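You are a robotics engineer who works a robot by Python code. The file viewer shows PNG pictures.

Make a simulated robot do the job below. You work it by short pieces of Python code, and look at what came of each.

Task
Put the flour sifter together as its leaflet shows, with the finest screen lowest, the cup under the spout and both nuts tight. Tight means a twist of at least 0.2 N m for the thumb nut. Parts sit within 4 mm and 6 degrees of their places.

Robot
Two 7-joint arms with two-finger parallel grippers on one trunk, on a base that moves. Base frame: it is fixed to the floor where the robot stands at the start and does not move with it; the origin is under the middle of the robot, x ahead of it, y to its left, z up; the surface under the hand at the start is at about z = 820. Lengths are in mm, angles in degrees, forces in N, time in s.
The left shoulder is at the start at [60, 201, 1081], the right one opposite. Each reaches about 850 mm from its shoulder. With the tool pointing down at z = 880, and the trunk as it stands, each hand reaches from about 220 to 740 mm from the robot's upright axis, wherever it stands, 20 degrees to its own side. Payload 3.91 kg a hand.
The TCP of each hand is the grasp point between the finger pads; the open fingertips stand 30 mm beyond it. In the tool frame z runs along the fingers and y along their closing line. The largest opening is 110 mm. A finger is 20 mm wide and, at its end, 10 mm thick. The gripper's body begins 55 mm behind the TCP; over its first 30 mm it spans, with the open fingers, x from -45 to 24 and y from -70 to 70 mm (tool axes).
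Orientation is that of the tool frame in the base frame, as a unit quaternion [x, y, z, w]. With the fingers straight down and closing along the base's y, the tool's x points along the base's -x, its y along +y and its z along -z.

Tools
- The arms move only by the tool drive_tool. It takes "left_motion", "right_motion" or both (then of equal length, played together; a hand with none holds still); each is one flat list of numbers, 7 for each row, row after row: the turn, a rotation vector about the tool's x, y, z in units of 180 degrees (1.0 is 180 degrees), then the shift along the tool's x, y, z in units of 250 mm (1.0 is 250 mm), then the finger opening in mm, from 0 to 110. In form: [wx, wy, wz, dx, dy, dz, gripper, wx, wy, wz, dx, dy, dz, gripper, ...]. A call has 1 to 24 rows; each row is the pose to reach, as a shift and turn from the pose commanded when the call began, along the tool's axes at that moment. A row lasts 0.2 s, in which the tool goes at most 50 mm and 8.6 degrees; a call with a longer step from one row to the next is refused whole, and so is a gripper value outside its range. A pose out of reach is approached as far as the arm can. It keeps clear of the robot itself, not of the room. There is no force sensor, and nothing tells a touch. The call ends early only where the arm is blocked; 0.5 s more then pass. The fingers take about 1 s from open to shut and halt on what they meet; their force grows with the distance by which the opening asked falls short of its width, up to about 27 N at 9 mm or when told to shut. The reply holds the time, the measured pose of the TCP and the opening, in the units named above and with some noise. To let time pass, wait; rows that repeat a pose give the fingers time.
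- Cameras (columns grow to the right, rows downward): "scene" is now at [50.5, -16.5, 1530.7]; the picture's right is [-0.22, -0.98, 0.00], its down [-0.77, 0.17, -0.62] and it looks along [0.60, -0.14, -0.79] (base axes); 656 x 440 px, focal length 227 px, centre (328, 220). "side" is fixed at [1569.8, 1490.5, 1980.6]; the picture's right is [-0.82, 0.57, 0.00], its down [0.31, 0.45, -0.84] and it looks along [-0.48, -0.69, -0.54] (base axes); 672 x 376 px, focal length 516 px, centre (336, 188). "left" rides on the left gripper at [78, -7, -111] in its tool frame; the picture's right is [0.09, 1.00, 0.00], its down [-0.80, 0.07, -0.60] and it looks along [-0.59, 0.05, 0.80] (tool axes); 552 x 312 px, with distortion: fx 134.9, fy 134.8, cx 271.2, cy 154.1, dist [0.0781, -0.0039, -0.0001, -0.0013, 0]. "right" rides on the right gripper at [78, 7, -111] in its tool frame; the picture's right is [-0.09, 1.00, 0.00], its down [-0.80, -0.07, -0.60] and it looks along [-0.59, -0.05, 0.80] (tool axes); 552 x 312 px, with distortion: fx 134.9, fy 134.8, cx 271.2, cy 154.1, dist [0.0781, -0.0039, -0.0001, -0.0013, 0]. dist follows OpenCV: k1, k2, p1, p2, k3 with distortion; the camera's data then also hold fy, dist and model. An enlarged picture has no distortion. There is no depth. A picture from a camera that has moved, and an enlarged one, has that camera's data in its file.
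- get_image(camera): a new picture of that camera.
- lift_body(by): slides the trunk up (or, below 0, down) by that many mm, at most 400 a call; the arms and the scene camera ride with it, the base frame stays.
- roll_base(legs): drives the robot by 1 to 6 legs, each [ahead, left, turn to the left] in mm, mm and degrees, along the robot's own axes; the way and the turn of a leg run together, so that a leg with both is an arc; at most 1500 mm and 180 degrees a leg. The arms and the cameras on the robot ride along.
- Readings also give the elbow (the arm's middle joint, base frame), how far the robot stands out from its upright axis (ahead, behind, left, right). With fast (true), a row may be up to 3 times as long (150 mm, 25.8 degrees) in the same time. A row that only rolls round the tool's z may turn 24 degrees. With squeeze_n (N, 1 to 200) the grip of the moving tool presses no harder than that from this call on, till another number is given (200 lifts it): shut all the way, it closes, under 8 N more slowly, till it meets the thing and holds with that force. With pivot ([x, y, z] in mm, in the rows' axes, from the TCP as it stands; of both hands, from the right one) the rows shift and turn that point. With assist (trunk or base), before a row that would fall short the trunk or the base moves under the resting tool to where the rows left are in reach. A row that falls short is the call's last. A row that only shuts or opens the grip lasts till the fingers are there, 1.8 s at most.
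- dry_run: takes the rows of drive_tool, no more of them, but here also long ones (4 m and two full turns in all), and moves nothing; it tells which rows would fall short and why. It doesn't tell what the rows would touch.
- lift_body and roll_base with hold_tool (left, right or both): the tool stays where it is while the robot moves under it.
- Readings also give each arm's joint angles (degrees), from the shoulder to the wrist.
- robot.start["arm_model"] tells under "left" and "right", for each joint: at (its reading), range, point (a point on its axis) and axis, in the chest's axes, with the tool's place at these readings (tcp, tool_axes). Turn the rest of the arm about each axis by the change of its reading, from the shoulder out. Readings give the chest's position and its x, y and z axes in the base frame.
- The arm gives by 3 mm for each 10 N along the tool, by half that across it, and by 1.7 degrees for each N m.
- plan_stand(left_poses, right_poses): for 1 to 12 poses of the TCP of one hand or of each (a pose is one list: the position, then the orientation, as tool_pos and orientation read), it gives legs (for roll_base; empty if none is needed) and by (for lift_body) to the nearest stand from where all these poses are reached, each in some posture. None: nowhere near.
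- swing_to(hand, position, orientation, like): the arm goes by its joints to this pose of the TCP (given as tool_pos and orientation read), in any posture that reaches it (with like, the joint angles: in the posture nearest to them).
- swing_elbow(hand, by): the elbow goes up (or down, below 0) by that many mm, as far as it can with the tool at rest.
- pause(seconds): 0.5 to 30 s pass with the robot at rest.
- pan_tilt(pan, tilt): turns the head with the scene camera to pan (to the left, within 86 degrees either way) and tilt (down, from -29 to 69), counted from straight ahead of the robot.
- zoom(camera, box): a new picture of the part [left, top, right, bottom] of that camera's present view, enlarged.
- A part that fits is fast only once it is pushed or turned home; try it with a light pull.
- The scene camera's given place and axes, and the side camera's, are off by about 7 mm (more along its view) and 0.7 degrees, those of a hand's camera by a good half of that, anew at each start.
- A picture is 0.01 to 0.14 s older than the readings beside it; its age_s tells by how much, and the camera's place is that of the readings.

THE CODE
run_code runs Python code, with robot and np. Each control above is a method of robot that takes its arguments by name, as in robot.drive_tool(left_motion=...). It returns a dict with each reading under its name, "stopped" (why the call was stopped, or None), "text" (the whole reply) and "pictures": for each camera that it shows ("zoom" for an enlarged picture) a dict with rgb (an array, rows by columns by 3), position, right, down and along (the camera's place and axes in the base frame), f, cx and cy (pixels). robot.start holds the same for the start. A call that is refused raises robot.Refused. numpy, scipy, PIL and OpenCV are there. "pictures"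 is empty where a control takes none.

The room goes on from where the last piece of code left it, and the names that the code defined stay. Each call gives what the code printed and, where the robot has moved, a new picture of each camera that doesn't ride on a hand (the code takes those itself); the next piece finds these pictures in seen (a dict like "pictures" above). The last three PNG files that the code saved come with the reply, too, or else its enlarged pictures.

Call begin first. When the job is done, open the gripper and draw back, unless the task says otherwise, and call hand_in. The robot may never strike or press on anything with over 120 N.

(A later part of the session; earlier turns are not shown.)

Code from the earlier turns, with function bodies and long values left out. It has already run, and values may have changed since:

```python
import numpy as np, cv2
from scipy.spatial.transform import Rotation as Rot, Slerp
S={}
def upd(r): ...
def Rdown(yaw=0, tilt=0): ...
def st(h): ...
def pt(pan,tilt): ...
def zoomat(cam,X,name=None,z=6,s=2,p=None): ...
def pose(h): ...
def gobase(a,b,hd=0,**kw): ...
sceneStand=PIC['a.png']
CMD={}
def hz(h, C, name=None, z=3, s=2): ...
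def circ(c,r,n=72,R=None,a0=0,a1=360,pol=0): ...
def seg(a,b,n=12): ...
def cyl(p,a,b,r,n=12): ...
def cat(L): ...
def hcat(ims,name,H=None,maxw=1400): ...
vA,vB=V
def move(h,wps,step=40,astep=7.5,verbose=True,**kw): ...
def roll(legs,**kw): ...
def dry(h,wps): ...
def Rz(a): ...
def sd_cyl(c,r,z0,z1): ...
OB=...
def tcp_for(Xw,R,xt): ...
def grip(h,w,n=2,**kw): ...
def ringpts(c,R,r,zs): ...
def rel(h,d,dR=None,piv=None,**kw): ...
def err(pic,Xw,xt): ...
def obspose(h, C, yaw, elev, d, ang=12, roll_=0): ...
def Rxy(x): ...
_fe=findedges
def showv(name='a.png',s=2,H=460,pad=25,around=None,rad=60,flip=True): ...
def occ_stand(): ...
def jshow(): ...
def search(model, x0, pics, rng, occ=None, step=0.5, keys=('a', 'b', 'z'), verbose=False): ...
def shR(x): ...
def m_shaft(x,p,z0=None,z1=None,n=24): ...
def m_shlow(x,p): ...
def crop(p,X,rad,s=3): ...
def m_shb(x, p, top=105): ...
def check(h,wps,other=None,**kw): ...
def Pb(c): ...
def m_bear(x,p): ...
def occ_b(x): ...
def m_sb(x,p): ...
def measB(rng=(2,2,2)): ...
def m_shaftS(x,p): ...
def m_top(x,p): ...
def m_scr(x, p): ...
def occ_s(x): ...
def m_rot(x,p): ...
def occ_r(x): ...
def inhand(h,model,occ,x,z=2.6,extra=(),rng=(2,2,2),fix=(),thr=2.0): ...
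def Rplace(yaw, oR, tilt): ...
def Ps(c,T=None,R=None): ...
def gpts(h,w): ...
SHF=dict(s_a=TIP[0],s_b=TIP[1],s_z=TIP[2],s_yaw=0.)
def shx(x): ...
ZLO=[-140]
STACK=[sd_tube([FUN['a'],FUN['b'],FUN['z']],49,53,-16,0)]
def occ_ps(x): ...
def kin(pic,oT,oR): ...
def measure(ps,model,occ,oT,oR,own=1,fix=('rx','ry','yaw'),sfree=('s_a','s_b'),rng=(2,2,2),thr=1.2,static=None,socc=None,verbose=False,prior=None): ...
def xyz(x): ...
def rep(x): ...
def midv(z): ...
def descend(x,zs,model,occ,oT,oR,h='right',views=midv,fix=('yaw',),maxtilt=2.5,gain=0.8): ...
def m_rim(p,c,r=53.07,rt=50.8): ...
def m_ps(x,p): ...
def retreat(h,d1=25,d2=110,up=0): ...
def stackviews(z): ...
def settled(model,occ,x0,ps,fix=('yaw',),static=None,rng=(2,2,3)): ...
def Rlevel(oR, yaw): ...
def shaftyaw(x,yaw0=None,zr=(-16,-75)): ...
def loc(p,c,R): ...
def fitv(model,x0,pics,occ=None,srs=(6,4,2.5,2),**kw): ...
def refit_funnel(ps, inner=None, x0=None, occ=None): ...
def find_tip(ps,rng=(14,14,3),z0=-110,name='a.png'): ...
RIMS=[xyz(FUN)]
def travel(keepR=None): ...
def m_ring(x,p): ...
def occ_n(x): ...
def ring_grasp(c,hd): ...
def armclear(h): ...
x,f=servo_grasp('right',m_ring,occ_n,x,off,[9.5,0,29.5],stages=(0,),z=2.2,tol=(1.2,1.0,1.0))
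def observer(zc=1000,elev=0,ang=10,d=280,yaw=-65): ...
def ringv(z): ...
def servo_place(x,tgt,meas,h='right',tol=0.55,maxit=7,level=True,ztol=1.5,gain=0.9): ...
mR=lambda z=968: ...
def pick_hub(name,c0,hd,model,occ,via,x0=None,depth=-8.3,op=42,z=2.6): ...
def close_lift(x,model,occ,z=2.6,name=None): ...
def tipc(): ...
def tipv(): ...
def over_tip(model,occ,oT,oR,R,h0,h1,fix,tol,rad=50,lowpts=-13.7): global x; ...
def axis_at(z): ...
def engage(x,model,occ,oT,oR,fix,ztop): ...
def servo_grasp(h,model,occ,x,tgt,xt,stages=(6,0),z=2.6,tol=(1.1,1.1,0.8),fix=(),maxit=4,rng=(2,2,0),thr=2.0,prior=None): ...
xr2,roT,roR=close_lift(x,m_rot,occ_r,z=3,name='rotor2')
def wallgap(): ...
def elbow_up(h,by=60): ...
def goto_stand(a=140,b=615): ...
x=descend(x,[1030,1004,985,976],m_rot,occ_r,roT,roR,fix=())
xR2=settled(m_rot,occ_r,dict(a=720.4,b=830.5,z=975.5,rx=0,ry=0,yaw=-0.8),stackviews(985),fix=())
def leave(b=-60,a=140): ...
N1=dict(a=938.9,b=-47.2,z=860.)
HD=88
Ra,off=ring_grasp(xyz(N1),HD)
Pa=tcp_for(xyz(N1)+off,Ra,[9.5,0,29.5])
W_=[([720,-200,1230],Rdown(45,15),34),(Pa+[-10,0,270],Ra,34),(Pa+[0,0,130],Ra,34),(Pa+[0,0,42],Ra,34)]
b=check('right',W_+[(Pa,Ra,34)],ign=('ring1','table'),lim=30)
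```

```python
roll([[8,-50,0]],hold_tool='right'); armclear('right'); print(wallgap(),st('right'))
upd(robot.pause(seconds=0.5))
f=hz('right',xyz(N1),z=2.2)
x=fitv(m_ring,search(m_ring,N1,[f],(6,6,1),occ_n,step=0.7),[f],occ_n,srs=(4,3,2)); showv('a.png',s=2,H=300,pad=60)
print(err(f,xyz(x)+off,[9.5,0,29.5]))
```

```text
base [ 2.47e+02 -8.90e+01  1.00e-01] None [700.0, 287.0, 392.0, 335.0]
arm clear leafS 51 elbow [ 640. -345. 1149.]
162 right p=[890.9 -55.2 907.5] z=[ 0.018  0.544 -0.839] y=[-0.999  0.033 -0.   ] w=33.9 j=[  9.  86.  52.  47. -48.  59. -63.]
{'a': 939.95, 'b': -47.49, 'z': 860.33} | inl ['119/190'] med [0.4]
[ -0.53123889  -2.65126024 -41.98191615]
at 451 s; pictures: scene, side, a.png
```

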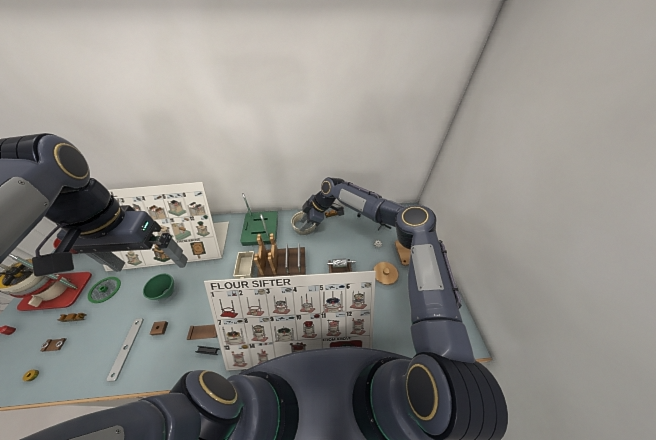

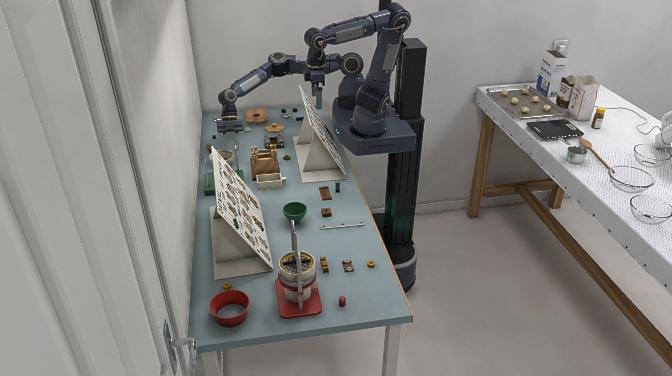

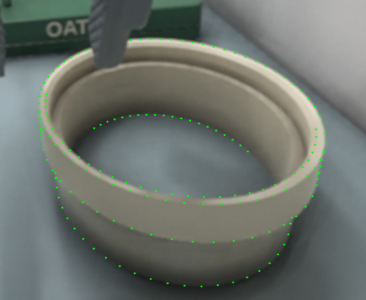

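```python
rel('right',err(f,xyz(x)+off+[0,0,8],[9.5,0,29.5]),verbose=False)
x,f=servo_grasp('right',m_ring,occ_n,x,off,[9.5,0,29.5],stages=(0,),z=2.2,tol=(1.1,1.3,1.0)); armclear('right')
grip('right',0,3); rel('right',[0,0,45]); upd(robot.pause(seconds=0.5)); del OB['ring1']
xn,riT,riR=inhand('right',m_ring,occ_n,dict(x,z=x['z']+45,rx=0,ry=0),z=2.2,extra=[zoomat('scene',xyz(x)+[0,0,45],z=6)],rng=(3,3,3))
print(riT); showv('a.png',s=2,H=260)
load=np.concatenate([ringpts(riT,riR,53,[0,-15]),ringpts(riT,riR,48,[-41])])
p,R=CMD['right']
W_=[([p[0]-10,p[1],1050],R),([p[0]-50,p[1]-10,1200],R)]
check('right',W_,extra=load,lim=25); move('right',W_); armclear('right'); print(wallgap())
gobase(235,40)
W_=[([670,-100,1215],Rlevel(riR,20-HD))]
check('right',W_,extra=load,lim=25); move('right',W_); armclear('right'); print(wallgap())
```

```text
0 [-1.4  -0.22 -7.27] {'a': 940.1, 'b': -46.7, 'z': 859.6}
0 [ 1.29 -0.15 -0.59] {'a': 941.0, 'b': -46.8, 'z': 859.9}
0 [-0.93 -0.3   0.31] {'a': 941.0, 'b': -45.6, 'z': 859.8}
arm clear leafS 39 elbow [ 641. -341. 1123.]
right width 8.1 dev [2. 2. 0.]
right p=[892.  -58.3 909.9] z=[ 0.013  0.543 -0.84 ] y=[-1.     0.031  0.005] w=8.0 j=[  8.  86.  52.  47. -46.  60. -64.]
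{'a': 942.66, 'b': -47.42, 'z': 903.16, 'rx': 0.33, 'ry': 0.49} | inl ['92/170', '85/190'] med [0.28 0.15]
[ -6.62960933 -47.98703175  11.93259413]
clear
right p=[ 839.6  -67.9 1201.4] z=[ 0.013  0.543 -0.84 ] y=[-1.     0.031  0.005] w=8.0 j=[  3.  58.  60.  52. -38.  80. -50.]
arm clear wall 144 elbow [ 593. -369. 1308.]
143
base [ 2.357e+02  3.980e+01 -1.000e-01] None [649.0, 287.0, 392.0, 353.0]
clear
right p=[ 669.5 -100.  1213.1] z=[ 0.511  0.179 -0.841] y=[-0.339  0.941 -0.005] w=8.0 j=[ 32.   1.  55. 112. -27.  44.  12.]
arm clear leafS 196 elbow [ 299. -278. 1461.]
235
at 462 s; pictures: scene, side, a.png
```

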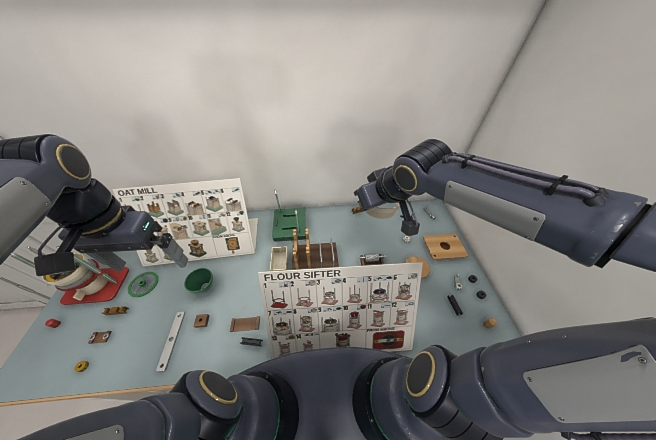

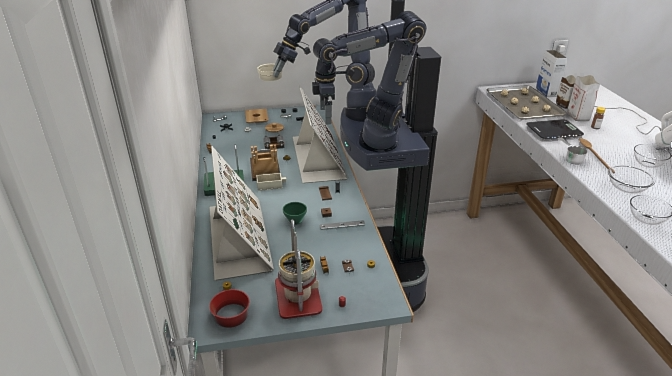

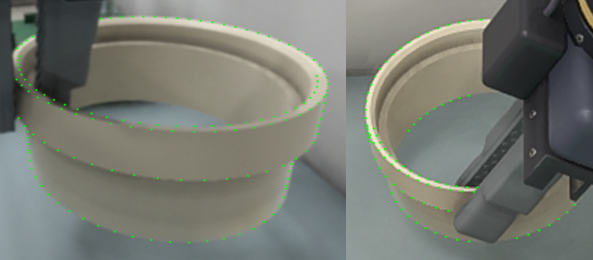

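```python
goto_stand(); pt(0,55); observer()
Rp=Rlevel(riR,30-HD); C0=np.array([720.5,830.3,0]); OB['shaft']=sd_cyl((720.5,830.8),5.5,900,1072)
W_=[(Ps([620,700,1170],riT),Rp),(Ps(C0+[0,0,1135],riT),Rp)]
b=check('right',W_+[(Ps(C0+[0,0,994],riT),Rp)],extra=load,lim=15,ign=('funnel','sring')); print(dry('right',W_))
if min([v[0] for v in b.values()]+[99])<6: raise SystemExit
move('right',W_); upd(robot.pause(seconds=0.5))
mR=lambda z=1002,**k:measure(ringv(z),m_ring,occ_n,riT,riR,fix=('yaw',),sfree=(),**k)
x=mR(1110,rng=(3,3,3),verbose=True)
for z in(1060,1012):
    rel('right',[C0[0]-x['a'],C0[1]-x['b'],z-x['z']],step=40,verbose=False); x=mR(z,verbose=True)
x=servo_place(x,[720.5,830.2,1004],mR)
for z in(997,993.8):
    rel('right',[(720.5-x['a'])*.5,(830.2-x['b'])*.5,z-x['z']],verbose=False); x=mR()
    print(np.round(xyz(x),2),np.round([x['rx'],x['ry']],2),np.round(x['kin']-xyz(x),1),np.round(pose('right')[0]-CMD['right'][0],1))
    if abs(x['z']-z)>2.5: break
showv('a.png',s=2,H=330,around=[720,830,975],rad=75)
```

```text
base [138.9  40.3  -0.2] None [463.0, 287.0, 391.0, 391.0]
base [1.415e+02 6.071e+02 4.000e-01] None [463.0, 287.0, 391.0, 392.0]
clear
left p=[ 659.7  977.7 1055.5] z=[ 0.415 -0.894 -0.172] y=[ 0.907  0.421 -0.003] w=110.1 j=[  53.   48.   18.   75.   48.   80. -128.]
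{('load', 'postL'): (11.4, [686.0, 866.0, 1000.0]), ('load', 'postR'): (11.2, [686.0, 866.0, 1082.0])}
every row is in reach
right p=[ 686.9  868.1 1139.3] z=[ 0.467  0.263 -0.844] y=[-0.499  0.867 -0.007] w=8.0 j=[-33.  69.  40.  51. -69.  64.  42.]
{'a': 719.37, 'b': 831.49, 'z': 1133.31, 'rx': 0.42, 'ry': 0.45, 'yaw': np.float64(-58.18)} | inl ['179/338', '220/420', '238/440'] med [0.26 0.31 0.23]
{'a': 720.17, 'b': 829.28, 'z': 1059.88, 'rx': 0.45, 'ry': 0.47, 'yaw': np.float64(-58.14)} | inl ['144/338', '197/420', '247/440'] med [0.36 0.37 0.19]
{'a': 721.07, 'b': 830.04, 'z': 1012.23, 'rx': 0.61, 'ry': 0.52, 'yaw': np.float64(-58.22)} | inl ['178/338', '188/402', '259/440'] med [0.3  0.34 0.26]
[-0.4   0.06  1.09] rot [-1.000e-02  6.000e-02 -5.822e+01] kin-fit [0.4 0.1 0.5]
[721.26 830.62 996.6 ] [0.1 0.1] [0.5 0.1 0.5] [ 1.1  0.8 -0.7]
[720.63 829.43 994.09] [0.08 0.19] [0.7 0.1 0.3] [ 1.1 -0.2 -1.9]
at 479 s; pictures: scene, side, a.png
```

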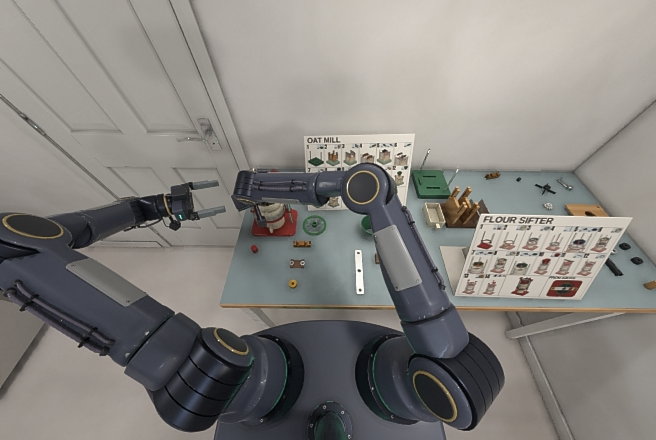

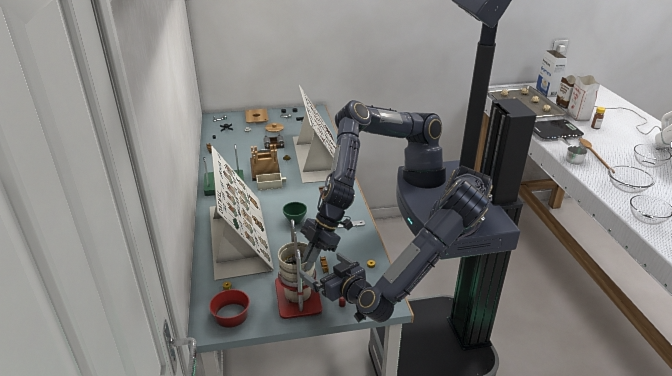

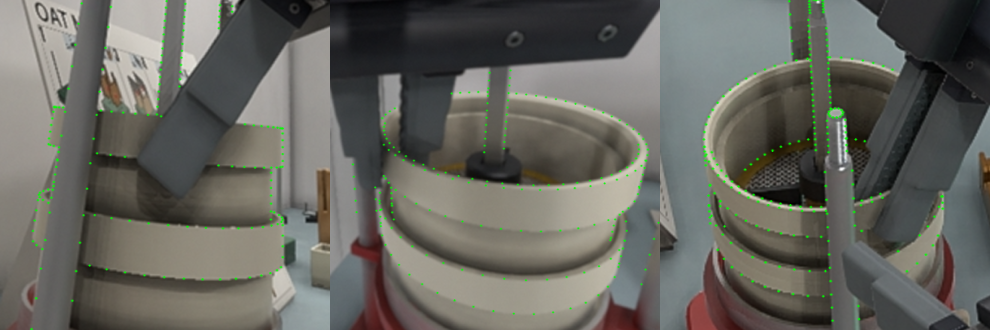

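```python
grip('right',26,2)
p,R=CMD['right']; W_=[(p+[0,0,36],R),(p+[0,0,36]-R.apply([0,0,90]),R)]
move('right',W_,step=20); upd(robot.pause(seconds=0.5))
xN2=settled(m_ring,occ_n,dict(a=720.6,b=829.8,z=993.8,rx=0,ry=0,yaw=0),stackviews(990))
showv('b.png',s=2,H=260,around=[720,830,975],rad=70)
RIMS.append(xyz(xN2)); STACK.extend(occ_n(xN2)); OB['funnel']=sd_cyl((720.5,830.2),53.5,890,994); ZLO[0]=-62
x=pick_hub('green',[711.3,669.6,833],15,m_scr,occ_s,[([620,700,1060],Rdown(20,38),42)],depth=-7.4)
xq2,scT,scR=close_lift(x,m_scr,occ_s,name='green'); showv('a.png',s=2,H=260)
```

```text
right width 26.0 dev [ 1.3 -0.1 -2. ]
right p=[ 643.4  842.3 1111.3] z=[ 0.477  0.253 -0.842] y=[-0.497  0.868 -0.021] w=26.0 j=[-29.  63.  39.  70. -73.  59.  54.]
{'a': 721.05, 'b': 829.43, 'z': 993.9, 'rx': -0.04, 'ry': -0.09, 'yaw': 0, 's_a': 720.49, 's_b': 830.91} | inl ['181/338', '287/440', '264/440'] med [0.28 0.28 0.2 ]
clear
right p=[700.4 666.5 878.5] z=[ 0.621  0.162 -0.767] y=[-0.256  0.967 -0.004] w=42.0 j=[ -10.   72.   20.   93. -125.   39.  108.]
arm clear postR 133 elbow [ 515.  423. 1261.]
{'a': 713.85, 'b': 669.17, 'z': 832.83} | inl ['141/172'] med [0.19]
7 [  1.97  -0.93 -17.95] {'a': 713.8, 'b': 669.1, 'z': 832.9}
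0 [-1.61 -0.03 -4.99] {'a': 714.3, 'b': 668.0, 'z': 832.4}
0 [-0.58  0.29 -0.01] {'a': 713.0, 'b': 669.6, 'z': 831.7}
right width 18.2 dev [ 2.7 -0.3  0.8]
{'a': 713.8, 'b': 670.97, 'z': 863.39, 'rx': 0.04, 'ry': -0.16} | inl ['120/172', '42/172'] med [0.29 0.63]
[ 4.80864445  0.25099585 23.97004602]
at 490 s; pictures: scene, side, b.png, a.png
```

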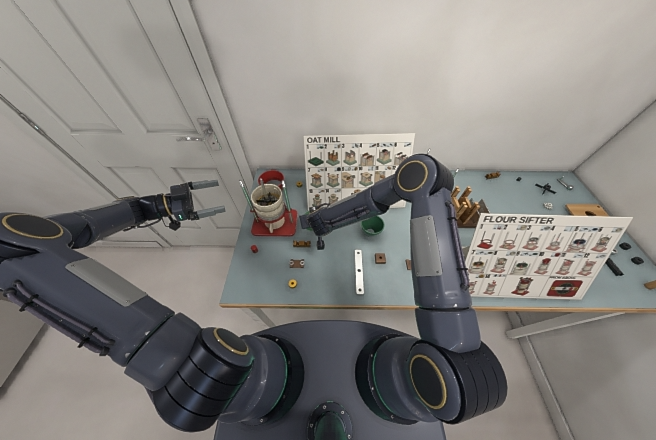

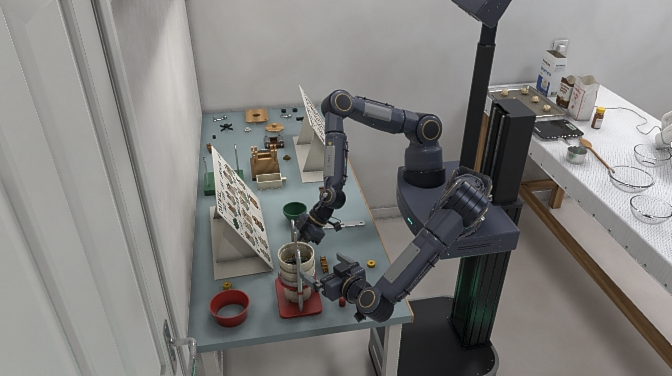

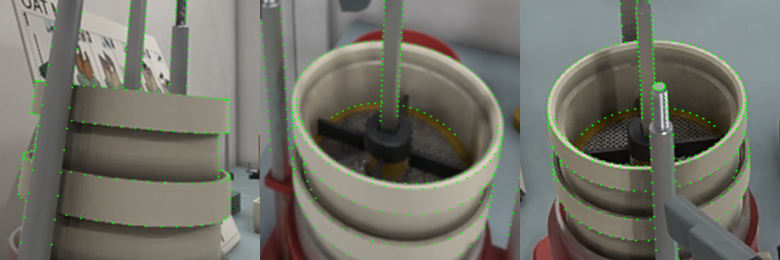

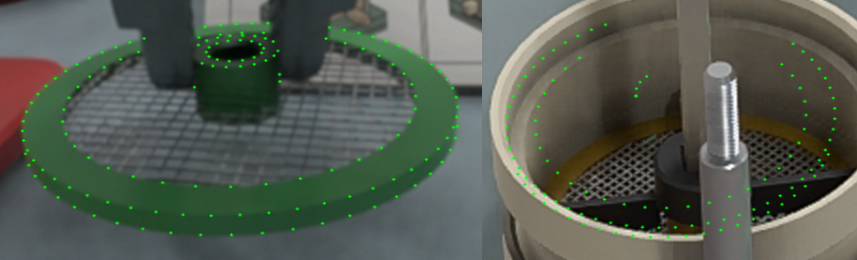

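```python
rel('right',[-50,-10,60],verbose=False)
Rp=Rlevel(scR,5-15)
x=over_tip(m_scr,occ_s,scT,scR,Rp,25,18,('yaw',),0.7)
AX=np.array([720.9,829.9])
x=descend(x,[1076,1060],m_scr,occ_s,scT,scR,views=lambda z:tipv())
if abs(x['z']-1060)>3: raise SystemExit
x=descend(x,[1035,1012,1004,997.2],m_scr,occ_s,scT,scR)
showv('a.png',s=2,H=330,around=xyz(x),rad=70)
```

```text
{'a': 720.62, 'b': 830.43, 'z': 1071.59, 'yaw': 1.9, 'ry': 0.56, 'rx': 1.11} | inl ['129/156', '140/174'] med [0.12 0.26]
foot [719.1 833.5 913.6]
clear
right p=[ 708.6  829.7 1119.3] z=[ 0.646  0.058 -0.761] y=[-0.092  0.996 -0.001] w=18.0 j=[-35.  68.  30.  57. -80.  65.  74.]
part-tip [-1.56 -0.37 25.49] kin-fit [ 0.19  0.16 -0.31] tip [ 720.39  831.27 1072.  ] rot [-0.19 -0.07 -9.79]
part-tip [ 0.09  0.38 17.76] kin-fit [ 0.33  0.11 -0.3 ] tip [ 720.52  831.   1072.  ] rot [-0.28  0.03 -9.84]
z 1078.1 off [-0.03 -0.55] kin-fit [ 0.3 -0.  -0.3] tip [720.5 831. ] rot [-0.2 -0.1 -9.8] dev [0.5 0.2 1.5]
z 1059.8 off [1.04 0.04] kin-fit [ 0.2  0.2 -0.1] tip [721.2 830.1] rot [ -0.3  -0.2 -10. ] dev [1.4 1.  0.8]
z 1034.1 off [0.34 0.92] kin-fit [ 0.3 -0.  -0.3] tip [720.8 830.7] rot [-0.2 -0.1 -9.7] dev [2.5 1.6 1.6]
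z 1011.4 off [-0.44  1.39] kin-fit [ 0.3 -0.1  1.7] tip [720.6 830.8] rot [-0.1 -0.  -9.8] dev [1.1 1.9 0.2]
z 1004.1 off [-0.3  -0.93] kin-fit [ 0.2  0.1 -0.4] tip [720.5 829.3] rot [-0.3  0.2 -9.9] dev [ 0.4  0.8 -0.1]
z 997.7 off [-0.08 -0.04] kin-fit [ 0.6  0.4 -0.4] tip [720.8 830.3] rot [ 0.  -0.3 -9.9] dev [ 1.4  1.7 -0.2]
at 498 s; pictures: scene, side, a.png
```

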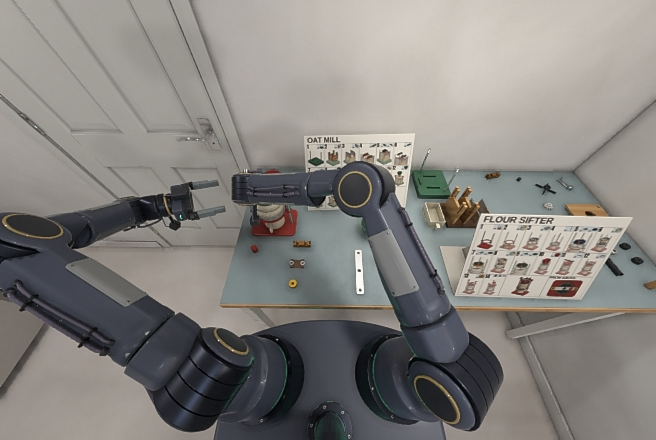

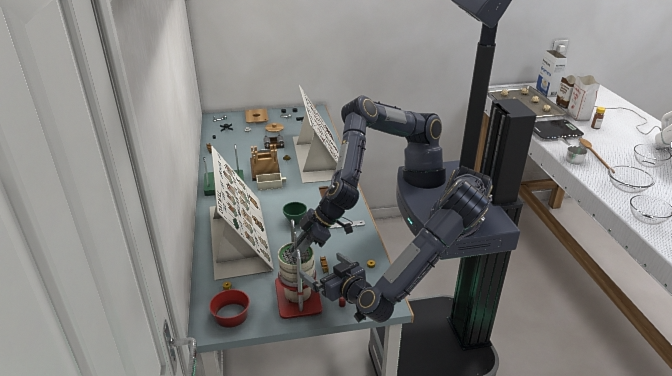

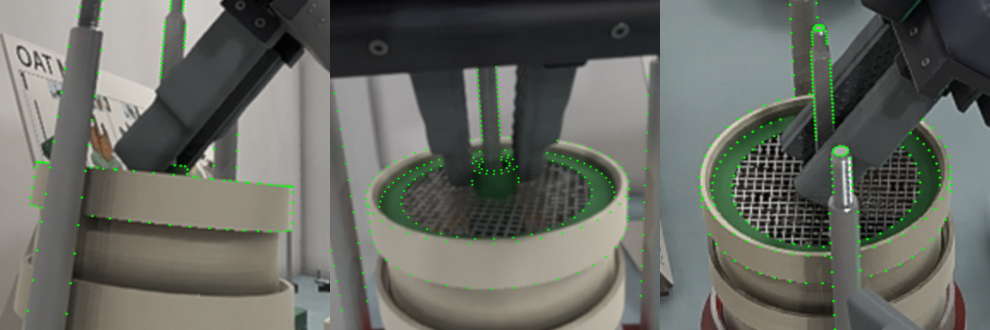

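```python
grip('right',34,2); move('right',retreat('right'),step=25); upd(robot.pause(seconds=0.5))
xS3=settled(m_scr,occ_s,dict(a=720.9,b=829.8,z=996.8,rx=0,ry=0,yaw=0),stackviews(1005))
showv('b.png',s=2,H=260,around=[720,830,990],rad=70)
SHF.update(s_a=xS3['s_a'],s_b=xS3['s_b']); STACK.extend(occ_s(xS3))
leave(-70,240); pt(-20,45)
q1=zoomat('scene',[930,-360,830],z=6)
xr=search(m_rot,dict(a=917,b=-390,z=840.3,yaw=-35),[q1],(10,10,0),occ_r,step=1)
best=None
for yw in range(-50,-19,5):
    y0=search(m_rot,dict(xr,yaw=yw),[q1],(4,4,0),occ_r,step=1); y1=fitv(m_rot,y0,[q1],occ_r,fix=('z',),srs=(5,3,2),verbose=False)
    P,T=cat(m_rot(y1,q1)); e,n,ok=_fe(q1,P,T,1.0); 
    if best is None or ok.sum()>best[0]: best=(ok.sum(),y1)
xr=fitv(m_rot,best[1],[q1],occ_r,fix=('z',),srs=(2,)); showv('a.png',s=2,H=300,pad=160)
```

```text
right width 33.8 dev [ 0.9  1.2 -0.3]
right p=[ 641.   823.8 1105.1] z=[ 0.643  0.056 -0.764] y=[-0.091  0.996 -0.004] w=33.8 j=[-37.  62.  30.  74. -82.  65.  88.]
{'a': 720.37, 'b': 829.93, 'z': 996.85, 'rx': 0.08, 'ry': -0.18, 'yaw': 0, 's_a': 720.56, 's_b': 830.66} | inl ['183/322', '257/422', '270/422'] med [0.18 0.32 0.31]
clear
clear
elbow [ 155.  333. 1474.] None wallgap 866 [ 0.6  1.3 -0.5]
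base [126.5 -53.7  -0.5] None [368.0, 287.0, 401.0, 327.0]
base [ 2.416e+02 -7.150e+01 -1.000e-01] None [369.0, 287.0, 400.0, 328.0]
{'a': 916.31, 'b': -390.63, 'z': 840.3, 'yaw': -41.28} | inl ['116/126'] med [0.08]
at 516 s; pictures: scene, side, b.png, a.png
```

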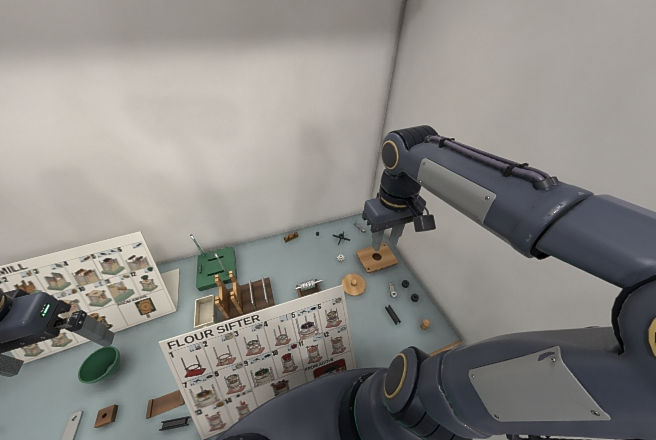

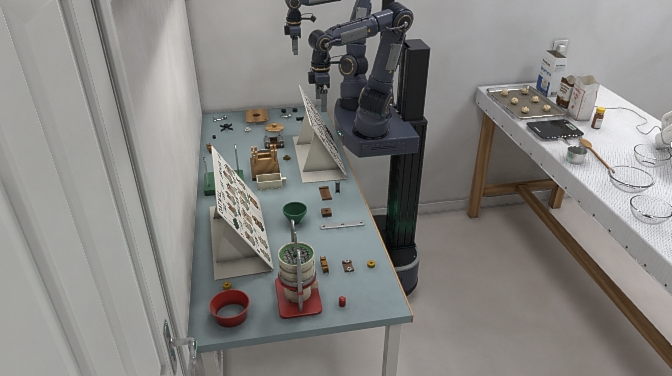

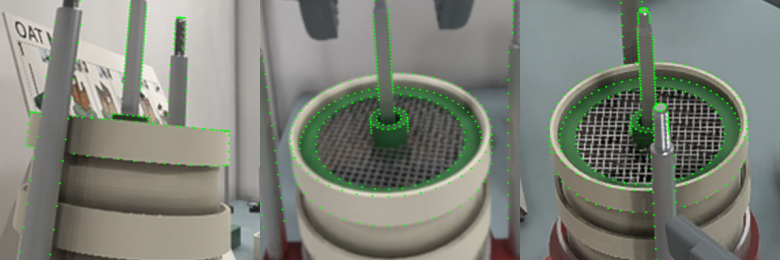

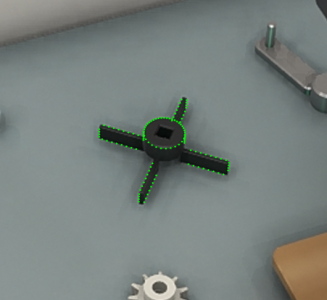

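```python
OB['crank2']=sd_cyl((945,-500),45,820,850)
Ra=Rdown(xr['yaw'],40); Pa=tcp_for(xyz(xr)+[0,0,-8+22],Ra,[9.5,0,29.5])
W_=[([760,-340,1220],Rdown(-20,20),44),(Pa+[-20,15,220],Ra,44),(Pa+[0,0,110],Ra,44)]
b=check('right',W_+[(Pa-[0,0,22],Ra,44)],ign=('rotor3','table'),lim=25); print(dry('right',W_+[(Pa-[0,0,22],Ra)]))
if min([v[0] for v in b.values()]+[99])<12: raise SystemExit
for w in W_:
    move('right',[w]); print(wallgap())
    if armclear('right')<45 or wallgap()<50: raise SystemExit
```

```text
clear
every row is in reach
right p=[ 758.3 -339.3 1221.5] z=[ 0.323 -0.114 -0.94 ] y=[0.342 0.94  0.004] w=43.9 j=[ 30.  20.  50.  86. -48.  74.  45.]
71
arm clear rwall 96 elbow [ 404. -435. 1422.]
right p=[ 888.  -366.5 1103.2] z=[ 0.486 -0.421 -0.766] y=[ 0.655  0.756 -0.   ] w=43.9 j=[ 15.  42.  31.  80. -85.  62.  85.]
93
arm clear rwall 119 elbow [ 522. -412. 1358.]
right p=[ 910.3 -382.4  989.8] z=[ 0.485 -0.425 -0.764] y=[0.66  0.751 0.001] w=43.9 j=[ 17.  55.  25.  77. -95.  54.  94.]
92
arm clear rwall 115 elbow [ 562. -416. 1299.]
at 520 s; pictures: scene, side
```

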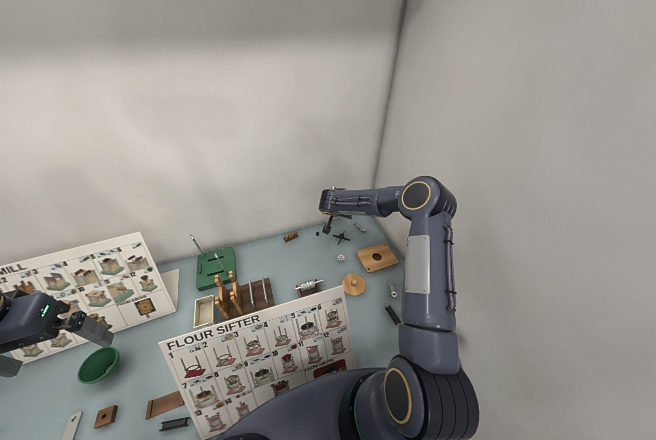

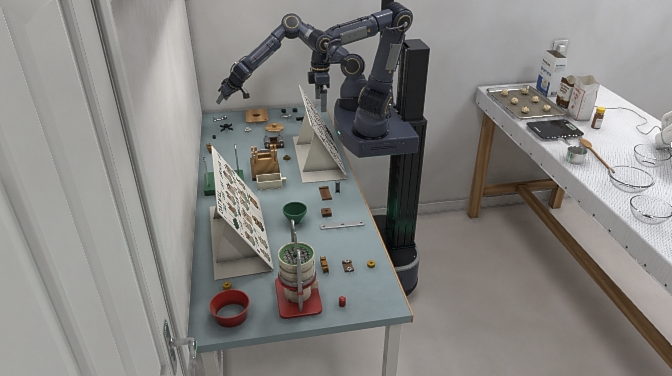

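```python
capv=[hz('right',[965,-293,828],z=6),zoomat('scene',[965,-293,828],z=6),zoomat('side',[965,-293,828],z=6)]
x=pick_hub('rotor3',xyz(xr),xr['yaw'],m_rot,occ_r,[],x0=dict(yaw=xr['yaw']),depth=-8.0,op=44,z=3)
xr2,roT,roR=close_lift(x,m_rot,occ_r,z=3,name='rotor3'); showv('a.png',s=2,H=220)
hcat([crop(p,[965,-293,828],25,4) for p in capv],'b.png',H=260)
load=ringpts(roT,roR,41.5,[-10,-20]); p,R=CMD['right']
W_=[(p+[-10,10,150],R),([840,-340,1190],R)]
check('right',W_,extra=load,lim=25); move('right',W_); armclear('right'); print(wallgap())
gobase(235,60)
W_=[([670,-160,1205],Rlevel(roR,5))]
check('right',W_,extra=load,lim=25); move('right',W_); armclear('right'); print(wallgap())
```

```text
clear
right p=[ 908.4 -382.5  883. ] z=[ 0.482 -0.423 -0.767] y=[0.662 0.75  0.002] w=43.9 j=[  18.   66.   20.   74. -106.   48.  106.]
arm clear rollers 123 elbow [ 595. -406. 1240.]
{'yaw': -41.38, 'a': 919.42, 'b': -392.16, 'z': 838.97} | inl ['95/126'] med [0.11]
7 [  0.2   -2.08 -16.15] {'yaw': -41.4, 'a': 919.4, 'b': -392.1, 'z': 839.0}
0 [ 0.54  0.39 -6.09] {'yaw': -41.4, 'a': 919.4, 'b': -392.1, 'z': 840.2}
0 [ 0.19 -0.54 -1.1 ] {'yaw': -41.2, 'a': 918.7, 'b': -390.4, 'z': 839.3}
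0 [ 0.19 -0.64 -0.29] {'yaw': -41.4, 'a': 918.1, 'b': -390.6, 'z': 838.8}
right width 24.2 dev [ 1.   1.5 -0.3]
{'yaw': -41.06, 'a': 919.6, 'b': -391.95, 'z': 871.29, 'rx': 0.03, 'ry': 0.09} | inl ['73/126', '75/126'] med [0.17 0.09]
[ 4.00409394  0.27906829 23.96171033]
clear
right p=[ 838.3 -340.6 1191.5] z=[ 0.482 -0.424 -0.767] y=[ 0.66   0.751 -0.001] w=24.2 j=[ 12.  31.  34.  85. -77.  70.  82.]
arm clear rwall 127 elbow [ 469. -404. 1407.]
101
base [2.361e+02 6.440e+01 2.000e-01] None [631.0, 287.0, 400.0, 413.0]
clear
right p=[ 667.8 -159.4 1203.8] z=[ 0.643  0.054 -0.764] y=[-0.082  0.997  0.001] w=24.2 j=[ 28.  -9.  34. 120. -24.  30.  13.]
arm clear leafS 195 elbow [ 251. -229. 1468.]
295
at 533 s; pictures: scene, side, a.png, b.png
```

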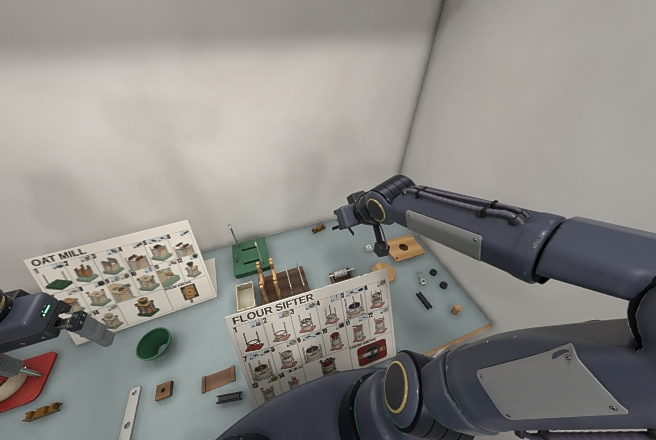

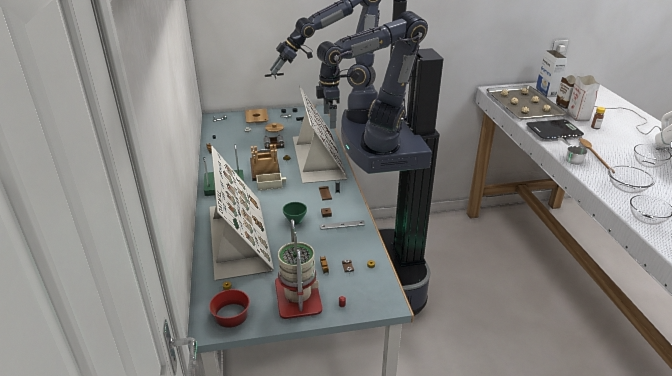

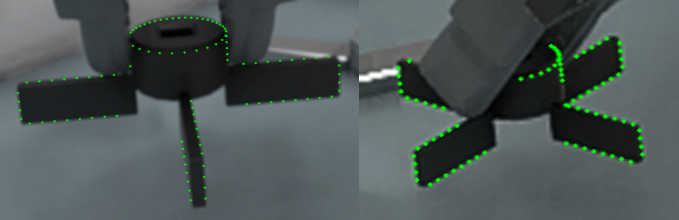

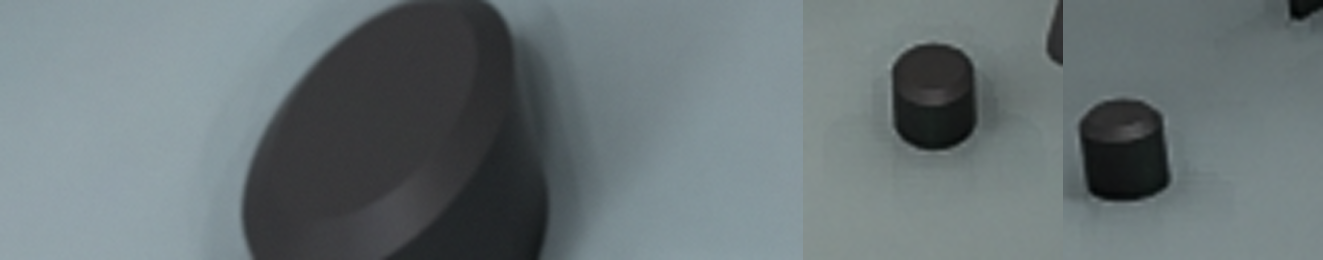

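```python
goto_stand(); pt(0,55); observer(); upd(robot.pause(seconds=0.5))
TIP=tipc(); yy=shaftyaw({},-0.7,zr=(-16,-58)); SHF['s_yaw']=yy['yaw']
Rp=Rlevel(roR,0.5*(yy['yaw']-0.7))
x=over_tip(m_rot,occ_r,roT,roR,Rp,28,15,(),0.5,rad=41.5,lowpts=-20.4)
AX=np.array([720.6,830.4])
if np.abs(xyz(x)-xyz(shx(x)))[:2].max()>0.6: raise SystemExit
x=descend(x,[1078,1068,1056],m_rot,occ_r,roT,roR,views=lambda z:tipv(),fix=())
if abs(x['z']-1056)>3: raise SystemExit
x=descend(x,[1034,1018,1010],m_rot,occ_r,roT,roR,fix=())
if abs(x['z']-1009.9)>2: raise SystemExit
grip('right',40,2); move('right',retreat('right'),step=25); upd(robot.pause(seconds=0.5))
xR3=settled(m_rot,occ_r,dict(a=720.5,b=830.4,z=1009.7,rx=0,ry=0,yaw=-0.8),stackviews(1015),fix=())
showv('a.png',s=2,H=280,around=[720,830,1000],rad=70)
```

```text
base [137.3  63.1  -0.2] None [461.0, 287.0, 400.0, 355.0]
base [134.2 629.3   0.7] None [461.0, 287.0, 399.0, 355.0]
clear
left p=[ 657.7  978.4 1058. ] z=[ 0.417 -0.892 -0.171] y=[ 0.906  0.424 -0.002] w=110.1 j=[  55.   48.   24.   78.   45.   75. -128.]
{'a': 719.19, 'yaw': -0.93, 'ry': 0.09} | inl ['88/90'] med [0.06]
{'a': 720.6, 'b': 830.45, 'z': 1071.56, 'yaw': 2.23, 'ry': 0.52, 'rx': 0.99} | inl ['128/156', '139/174'] med [0.11 0.24]
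foot [719.2 833.2 913.6]
clear
right p=[ 711.4  828.5 1122.3] z=[ 0.642 -0.008 -0.766] y=[0.013 1.    0.001] w=24.2 j=[-30.  69.  40.  58. -88.  73.  79.]
part-tip [ 1.11 -1.26 29.99] kin-fit [ 1.15 -0.27 -0.58] tip [ 720.63  830.69 1072.  ] rot [-0.11  0.29 -0.39]
part-tip [-1.45  1.9  15.29] kin-fit [ 1.06 -0.04 -0.44] tip [ 720.88  830.27 1072.  ] rot [-0.14  0.33 -0.38]
part-tip [-0.61  0.35 14.96] kin-fit [ 0.99 -0.05 -0.37] tip [ 720.85  830.33 1072.  ] rot [-0.19  0.45 -0.89]
part-tip [-0.31 -0.61 15.03] kin-fit [ 0.64  0.02 -0.23] tip [ 720.81  830.41 1072.  ] rot [-0.18  0.44 -0.88]
part-tip [-0.21 -0.73 15.02] kin-fit [ 0.52 -0.   -0.15] tip [ 720.75  830.48 1072.  ] rot [-0.21  0.44 -0.86]
part-tip [-0.79  0.71 14.6 ] kin-fit [ 1.33 -0.08 -0.56] tip [ 720.86  830.34 1072.  ] rot [-0.21  0.44 -0.94]
part-tip [ 0.28  0.93 14.78] kin-fit [ 1.16 -0.04 -0.47] tip [ 720.81  830.31 1072.  ] rot [-0.2   0.44 -0.92]
part-tip [-0.43 -0.22 15.07] kin-fit [ 0.9   0.01 -0.24] tip [ 720.89  830.31 1072.  ] rot [-0.23  0.47 -0.85]
z 1078.2 off [ 0.63 -0.22] kin-fit [ 1.1 -0.2 -0.6] tip [720.8 830.5] rot [-0.3  0.4 -0.9] dev [0.4 0.6 1.8]
z 1067.7 off [-0.25  0.58] kin-fit [ 1.2  0.1 -0.5] tip [720.8 830.2] rot [-0.3  0.3 -1. ] dev [0.7 1.5 1.6]
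z 1054.5 off [0.07 0.6 ] kin-fit [ 0.4  0.1 -0. ] tip [720.5 830.7] rot [-0.2  0.4 -0.9] dev [ 1.8  2.4 -0.4]
z 1033.2 off [1.7 0.8] kin-fit [ 1.  -0.2 -0.3] tip [722.8 830.6] rot [-0.1  0.4 -0.9] dev [ 2.1  1.8 -1.7]
z 1019.3 off [-0.85 -0.16] kin-fit [ 1.3 -0.2 -0.4] tip [720.5 830.4] rot [-0.1  0.5 -0.9] dev [-0.3  2.3  1.1]
z 1010.1 off [-0.63  0.73] kin-fit [ 0.6 -0.1 -0.1] tip [720.4 830.6] rot [-0.2  0.2 -0.8] dev [ 1.   3.7 -0.3]
right width 40.0 dev [0.9 0.3 0.4]
right p=[ 636.6  831.4 1118.3] z=[ 0.643 -0.013 -0.766] y=[ 0.02   1.    -0.001] w=40.0 j=[-32.  64.  40.  73. -88.  76.  92.]
{'a': 719.96, 'b': 830.17, 'z': 1010.01, 'rx': -0.19, 'ry': -0.21, 'yaw': -0.82, 's_a': 720.63, 's_b': 830.4} | inl ['209/334', '237/376', '253/376'] med [0.24 0.37 0.34]
at 558 s; pictures: scene, side, a.png
```

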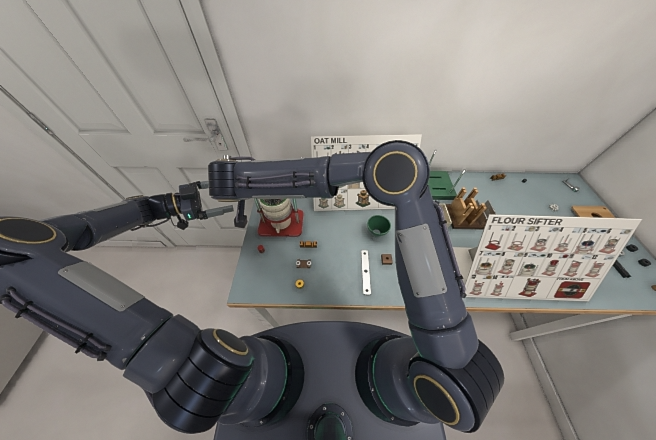

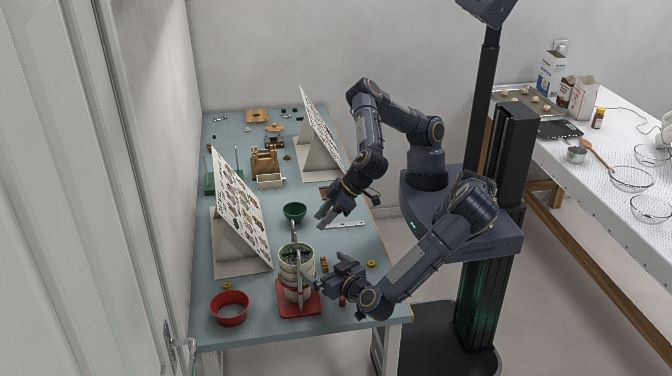

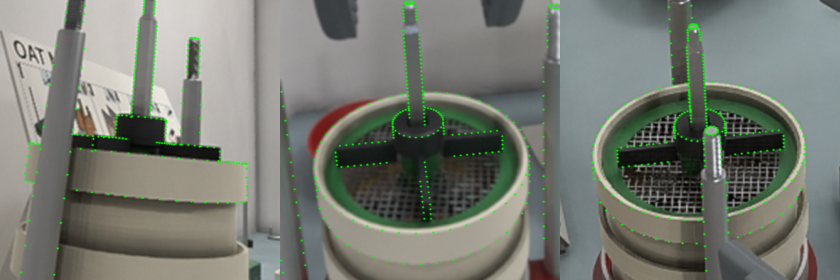

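```python
SHF.update(s_a=xR3['s_a'],s_b=xR3['s_b'])
move('right',[([560,600,1150],Rdown(10,20))]); upd(robot.pause(seconds=0.5))
HC=np.array([917,865,850.])
hp=[zoomat('scene',HC+[0,-40,0],z=6),zoomat('side',HC+[0,-40,0],z=6)]
Po,Ro=obspose('left',HC,-45,25,300,ang=8); print(Po)
if not check('left',[(Po+[-40,30,40],Ro,110),(Po,Ro,110)],lim=25): move('left',[(Po+[-40,30,40],Ro,110),(Po,Ro,110)])
upd(robot.pause(seconds=0.5)); hp.append(hz('left',HC,z=3.6))
hcat([crop(p,HC,80,2) for p in hp],'a.png',H=400)
```

```text
right p=[ 560.9  602.4 1150.9] z=[ 0.34   0.06  -0.939] y=[-0.172  0.985  0.   ] w=40.0 j=[ 10.  33.  62. 107. -60.  70.  64.]
[825.55832402 966.34117092 981.74684994]
{('finger', 'postL'): (19.5, [754.0, 991.0, 1031.0])}
at 561 s; pictures: scene, side, a.png
```

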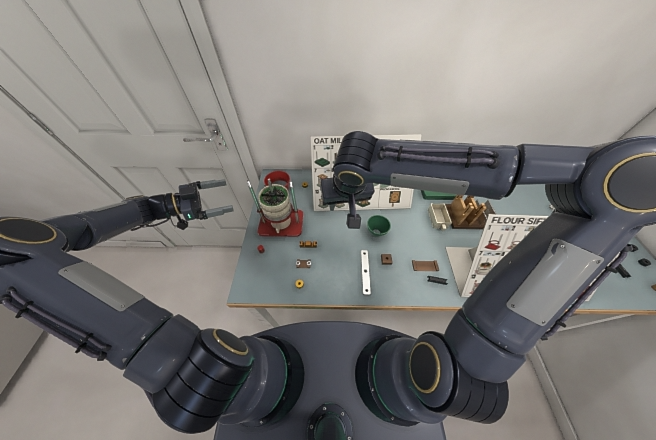

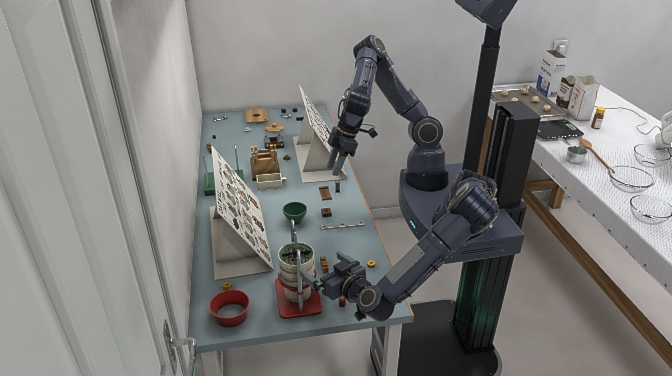

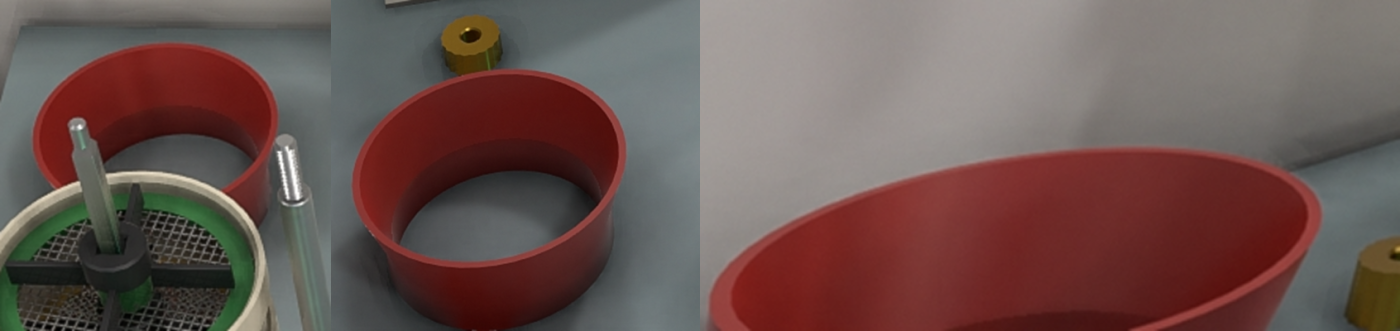

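```python
HG=dict(ro=58,rt=55,zk=-30,H=-50,rb=47.95,rs=44.45)
def cone_sil(p,c,R,r0,z0,r1,z1,n=8):
    q=R.inv().apply(p['position']-c); k=(r1-r0)/(z1-z0); rq=r0+k*(q[2]-z0); D=np.hypot(q[0],q[1]); f=np.arctan2(q[1],q[0]); d=np.arccos(np.clip(rq/D,-.999,.999))
    return [seg(c+R.apply([r0*np.cos(f+s*d),r0*np.sin(f+s*d),z0]),c+R.apply([r1*np.cos(f+s*d),r1*np.sin(f+s*d),z1]),n) for s in(1,-1)]
def m_hop(x,p):
    g=dict(HG); g.update(x); R=Rxy(x); c=np.array([x['a'],x['b'],x['z']]); f,el=loc(p,c,R); D=lambda z:c+R.apply([0,0,z])
    L=[circ(c,g['ro'],72,R)] if el>3 else [circ(c,g['ro'],36,R,a0=f-88,a1=f+88)]
    if el>15: L+=[circ(c,g['rt'],48,R)]
    if el>25: L+=[circ(D(g['H']),g['rs'],20,R,a0=f+125,a1=f+235),circ(D(g['zk']),g['rs'],20,R,a0=f+125,a1=f+235)]
    if el<65: L+=[circ(D(g['H']),g['rb'],24,R,a0=f-75,a1=f+75)]
    if el<45:
        k=(g['ro']-g['rb'])/-g['zk']; L+=cyl(p,D(g['zk']-2),D(g['H']+2),g['rb'],6)+cone_sil(p,c,R,g['ro']-3*k,-3,g['rb']+2*k,g['zk']+2)
    return L
def occ_h(x):
    c=np.array([x['a'],x['b'],x['z']]);R=Rxy(x)
    def f(P):
        Q=R.inv().apply(P-c); r=np.hypot(Q[:,0],Q[:,1]); t=np.clip(1-Q[:,2]/HG['zk'],0,1); ro=HG['rb']+(HG['ro']-HG['rb'])*t
        return np.maximum(np.maximum(r-ro,ro-3.2-r),np.maximum(HG['H']-Q[:,2],Q[:,2]))
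    return [f]
oh=lambda x:occ_h(x)+occ_stand()+STACK
sS=dict(sceneStand); vB2=dict(vB)
ps=[hp[0],hp[1],sS,vB2,hp[2]]
x0=search(m_hop,dict(HG,a=917,b=865,z=869),ps,(8,8,5),oh,step=1,verbose=True)
xp=fitv(m_hop,x0,ps,oh,jit=(0.1,1.0),srs=(7,5,3,2),fix=('rb','rs')); jshow(); showv('a.png',s=3,H=300)
```

```text
search [8. 4. 0.]
{'ro': 57.67, 'rt': 54.51, 'zk': -29.02, 'H': -48.73, 'rb': 47.95, 'rs': 44.45, 'a': 925.14, 'b': 868.4, 'z': 868.93} | inl ['137/212', '183/212', '132/212', '46/212', '73/172'] med [0.11 0.1  0.11 0.37 0.14]
[[-0.01, -0.0, 0.0, 0.01, 0.02, 0.03], [0.05, 0.03, -0.08, -1.02, 0.85, 4.43], [-0.01, -0.01, -0.0, -0.03, 0.03, -0.01], [-0.0, 0.01, 0.0, 0.05, 0.36, -0.34], [-0.02, -0.01, 0.06, 0.36, 0.19, 0.07]]
at 561 s; pictures: a.png
```

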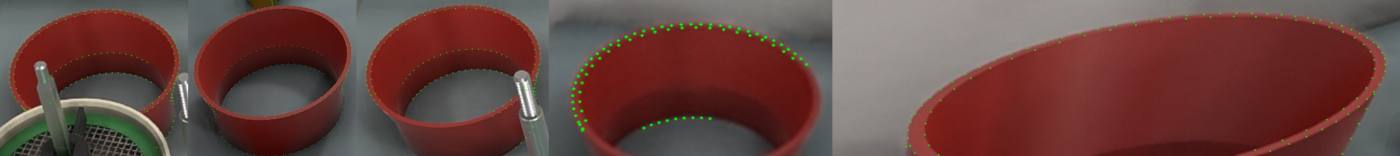

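```python
HG.update(ro=57.67,rt=54.5,zk=-29,H=-49.3)
OB['rhop']=sd_cyl((925.1,868.4),58,820,869); OB['funnel']=sd_cyl((720.5,830.2),53.5,890,1000); OB['nut2']=sd_cyl((935,748),13,820,835)
W_=[(CMD['left'][0]+[-80,50,80],Rdown(-40,50)),([480,1000,1200],Rdown(20))]
check('left',W_,lim=25); move('left',W_)
move('right',[([470,450,1200],Rdown(0))])
gobase(243,618)
HD=45; FL=18.5
Rh=Rz(HD)*Rot.from_euler('x',-FL,degrees=True)*Rdown(0); offh=Rz(HD).apply([0,48.6,-21])
H0=dict(a=925.1,b=868.4,z=869.)
Pa=tcp_for(xyz(H0)+offh,Rh,[0,0,30]); zt=Rh.apply([0,0,1])
W_=[([700,1030,1180],Rh,26),(Pa-zt*45+[-10,20,170],Rh,26),(Pa-zt*45+[0,0,70],Rh,26),(Pa-zt*42,Rh,26)]
b=check('left',W_+[(Pa,Rh,26)],ign=('rhop','table'),lim=40); print(dry('left',W_+[(Pa,Rh),(Pa+[0,0,280],Rh)]))
if min([v[0] for v in b.values()]+[99])<15: raise SystemExit
for w in W_[:3]:
    move('left',[w]); 
    if armclear('left')<60: break
```

```text
clear
left p=[ 479.5  999.9 1201.3] z=[-0.002 -0.001 -1.   ] y=[-0.344  0.939 -0.   ] w=110.1 j=[ 42.  -3.  27.  99. -18.  79.   8.]
right p=[ 470.3  451.2 1203.4] z=[-0.     0.002 -1.   ] y=[-0.003  1.     0.002] w=40.0 j=[ 55.  -3.  75. 109. -16.  79.  24.]
base [2.469e+02 6.178e+02 1.000e-01] None [396.0, 287.0, 438.0, 373.0]
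{('cam', 'postL'): (38.6, [874.0, 919.0, 927.0]), ('cam', 'funnel'): (15.6, [879.0, 914.0, 896.0])}
every row is in reach
left p=[ 699.9 1027.6 1181.4] z=[ 0.227 -0.22  -0.949] y=[-0.671  0.671 -0.316] w=26.1 j=[43. 13. 23. 83. -7. 70. 23.]
arm clear table 278 elbow [ 359.  978. 1439.]
left p=[ 863.   936.9 1091.3] z=[ 0.226 -0.221 -0.949] y=[-0.673  0.669 -0.316] w=26.1 j=[ 23.  41.  22.  63. -21.  64.  42.]
arm clear wall 164 elbow [ 508.  986. 1353.]
left p=[875.3 916.8 990.9] z=[ 0.226 -0.221 -0.949] y=[-0.673  0.669 -0.316] w=26.1 j=[ 23.  50.  18.  66. -23.  52.  42.]
arm clear postL 110 elbow [ 544.  987. 1315.]
at 573 s; pictures: scene, side
```

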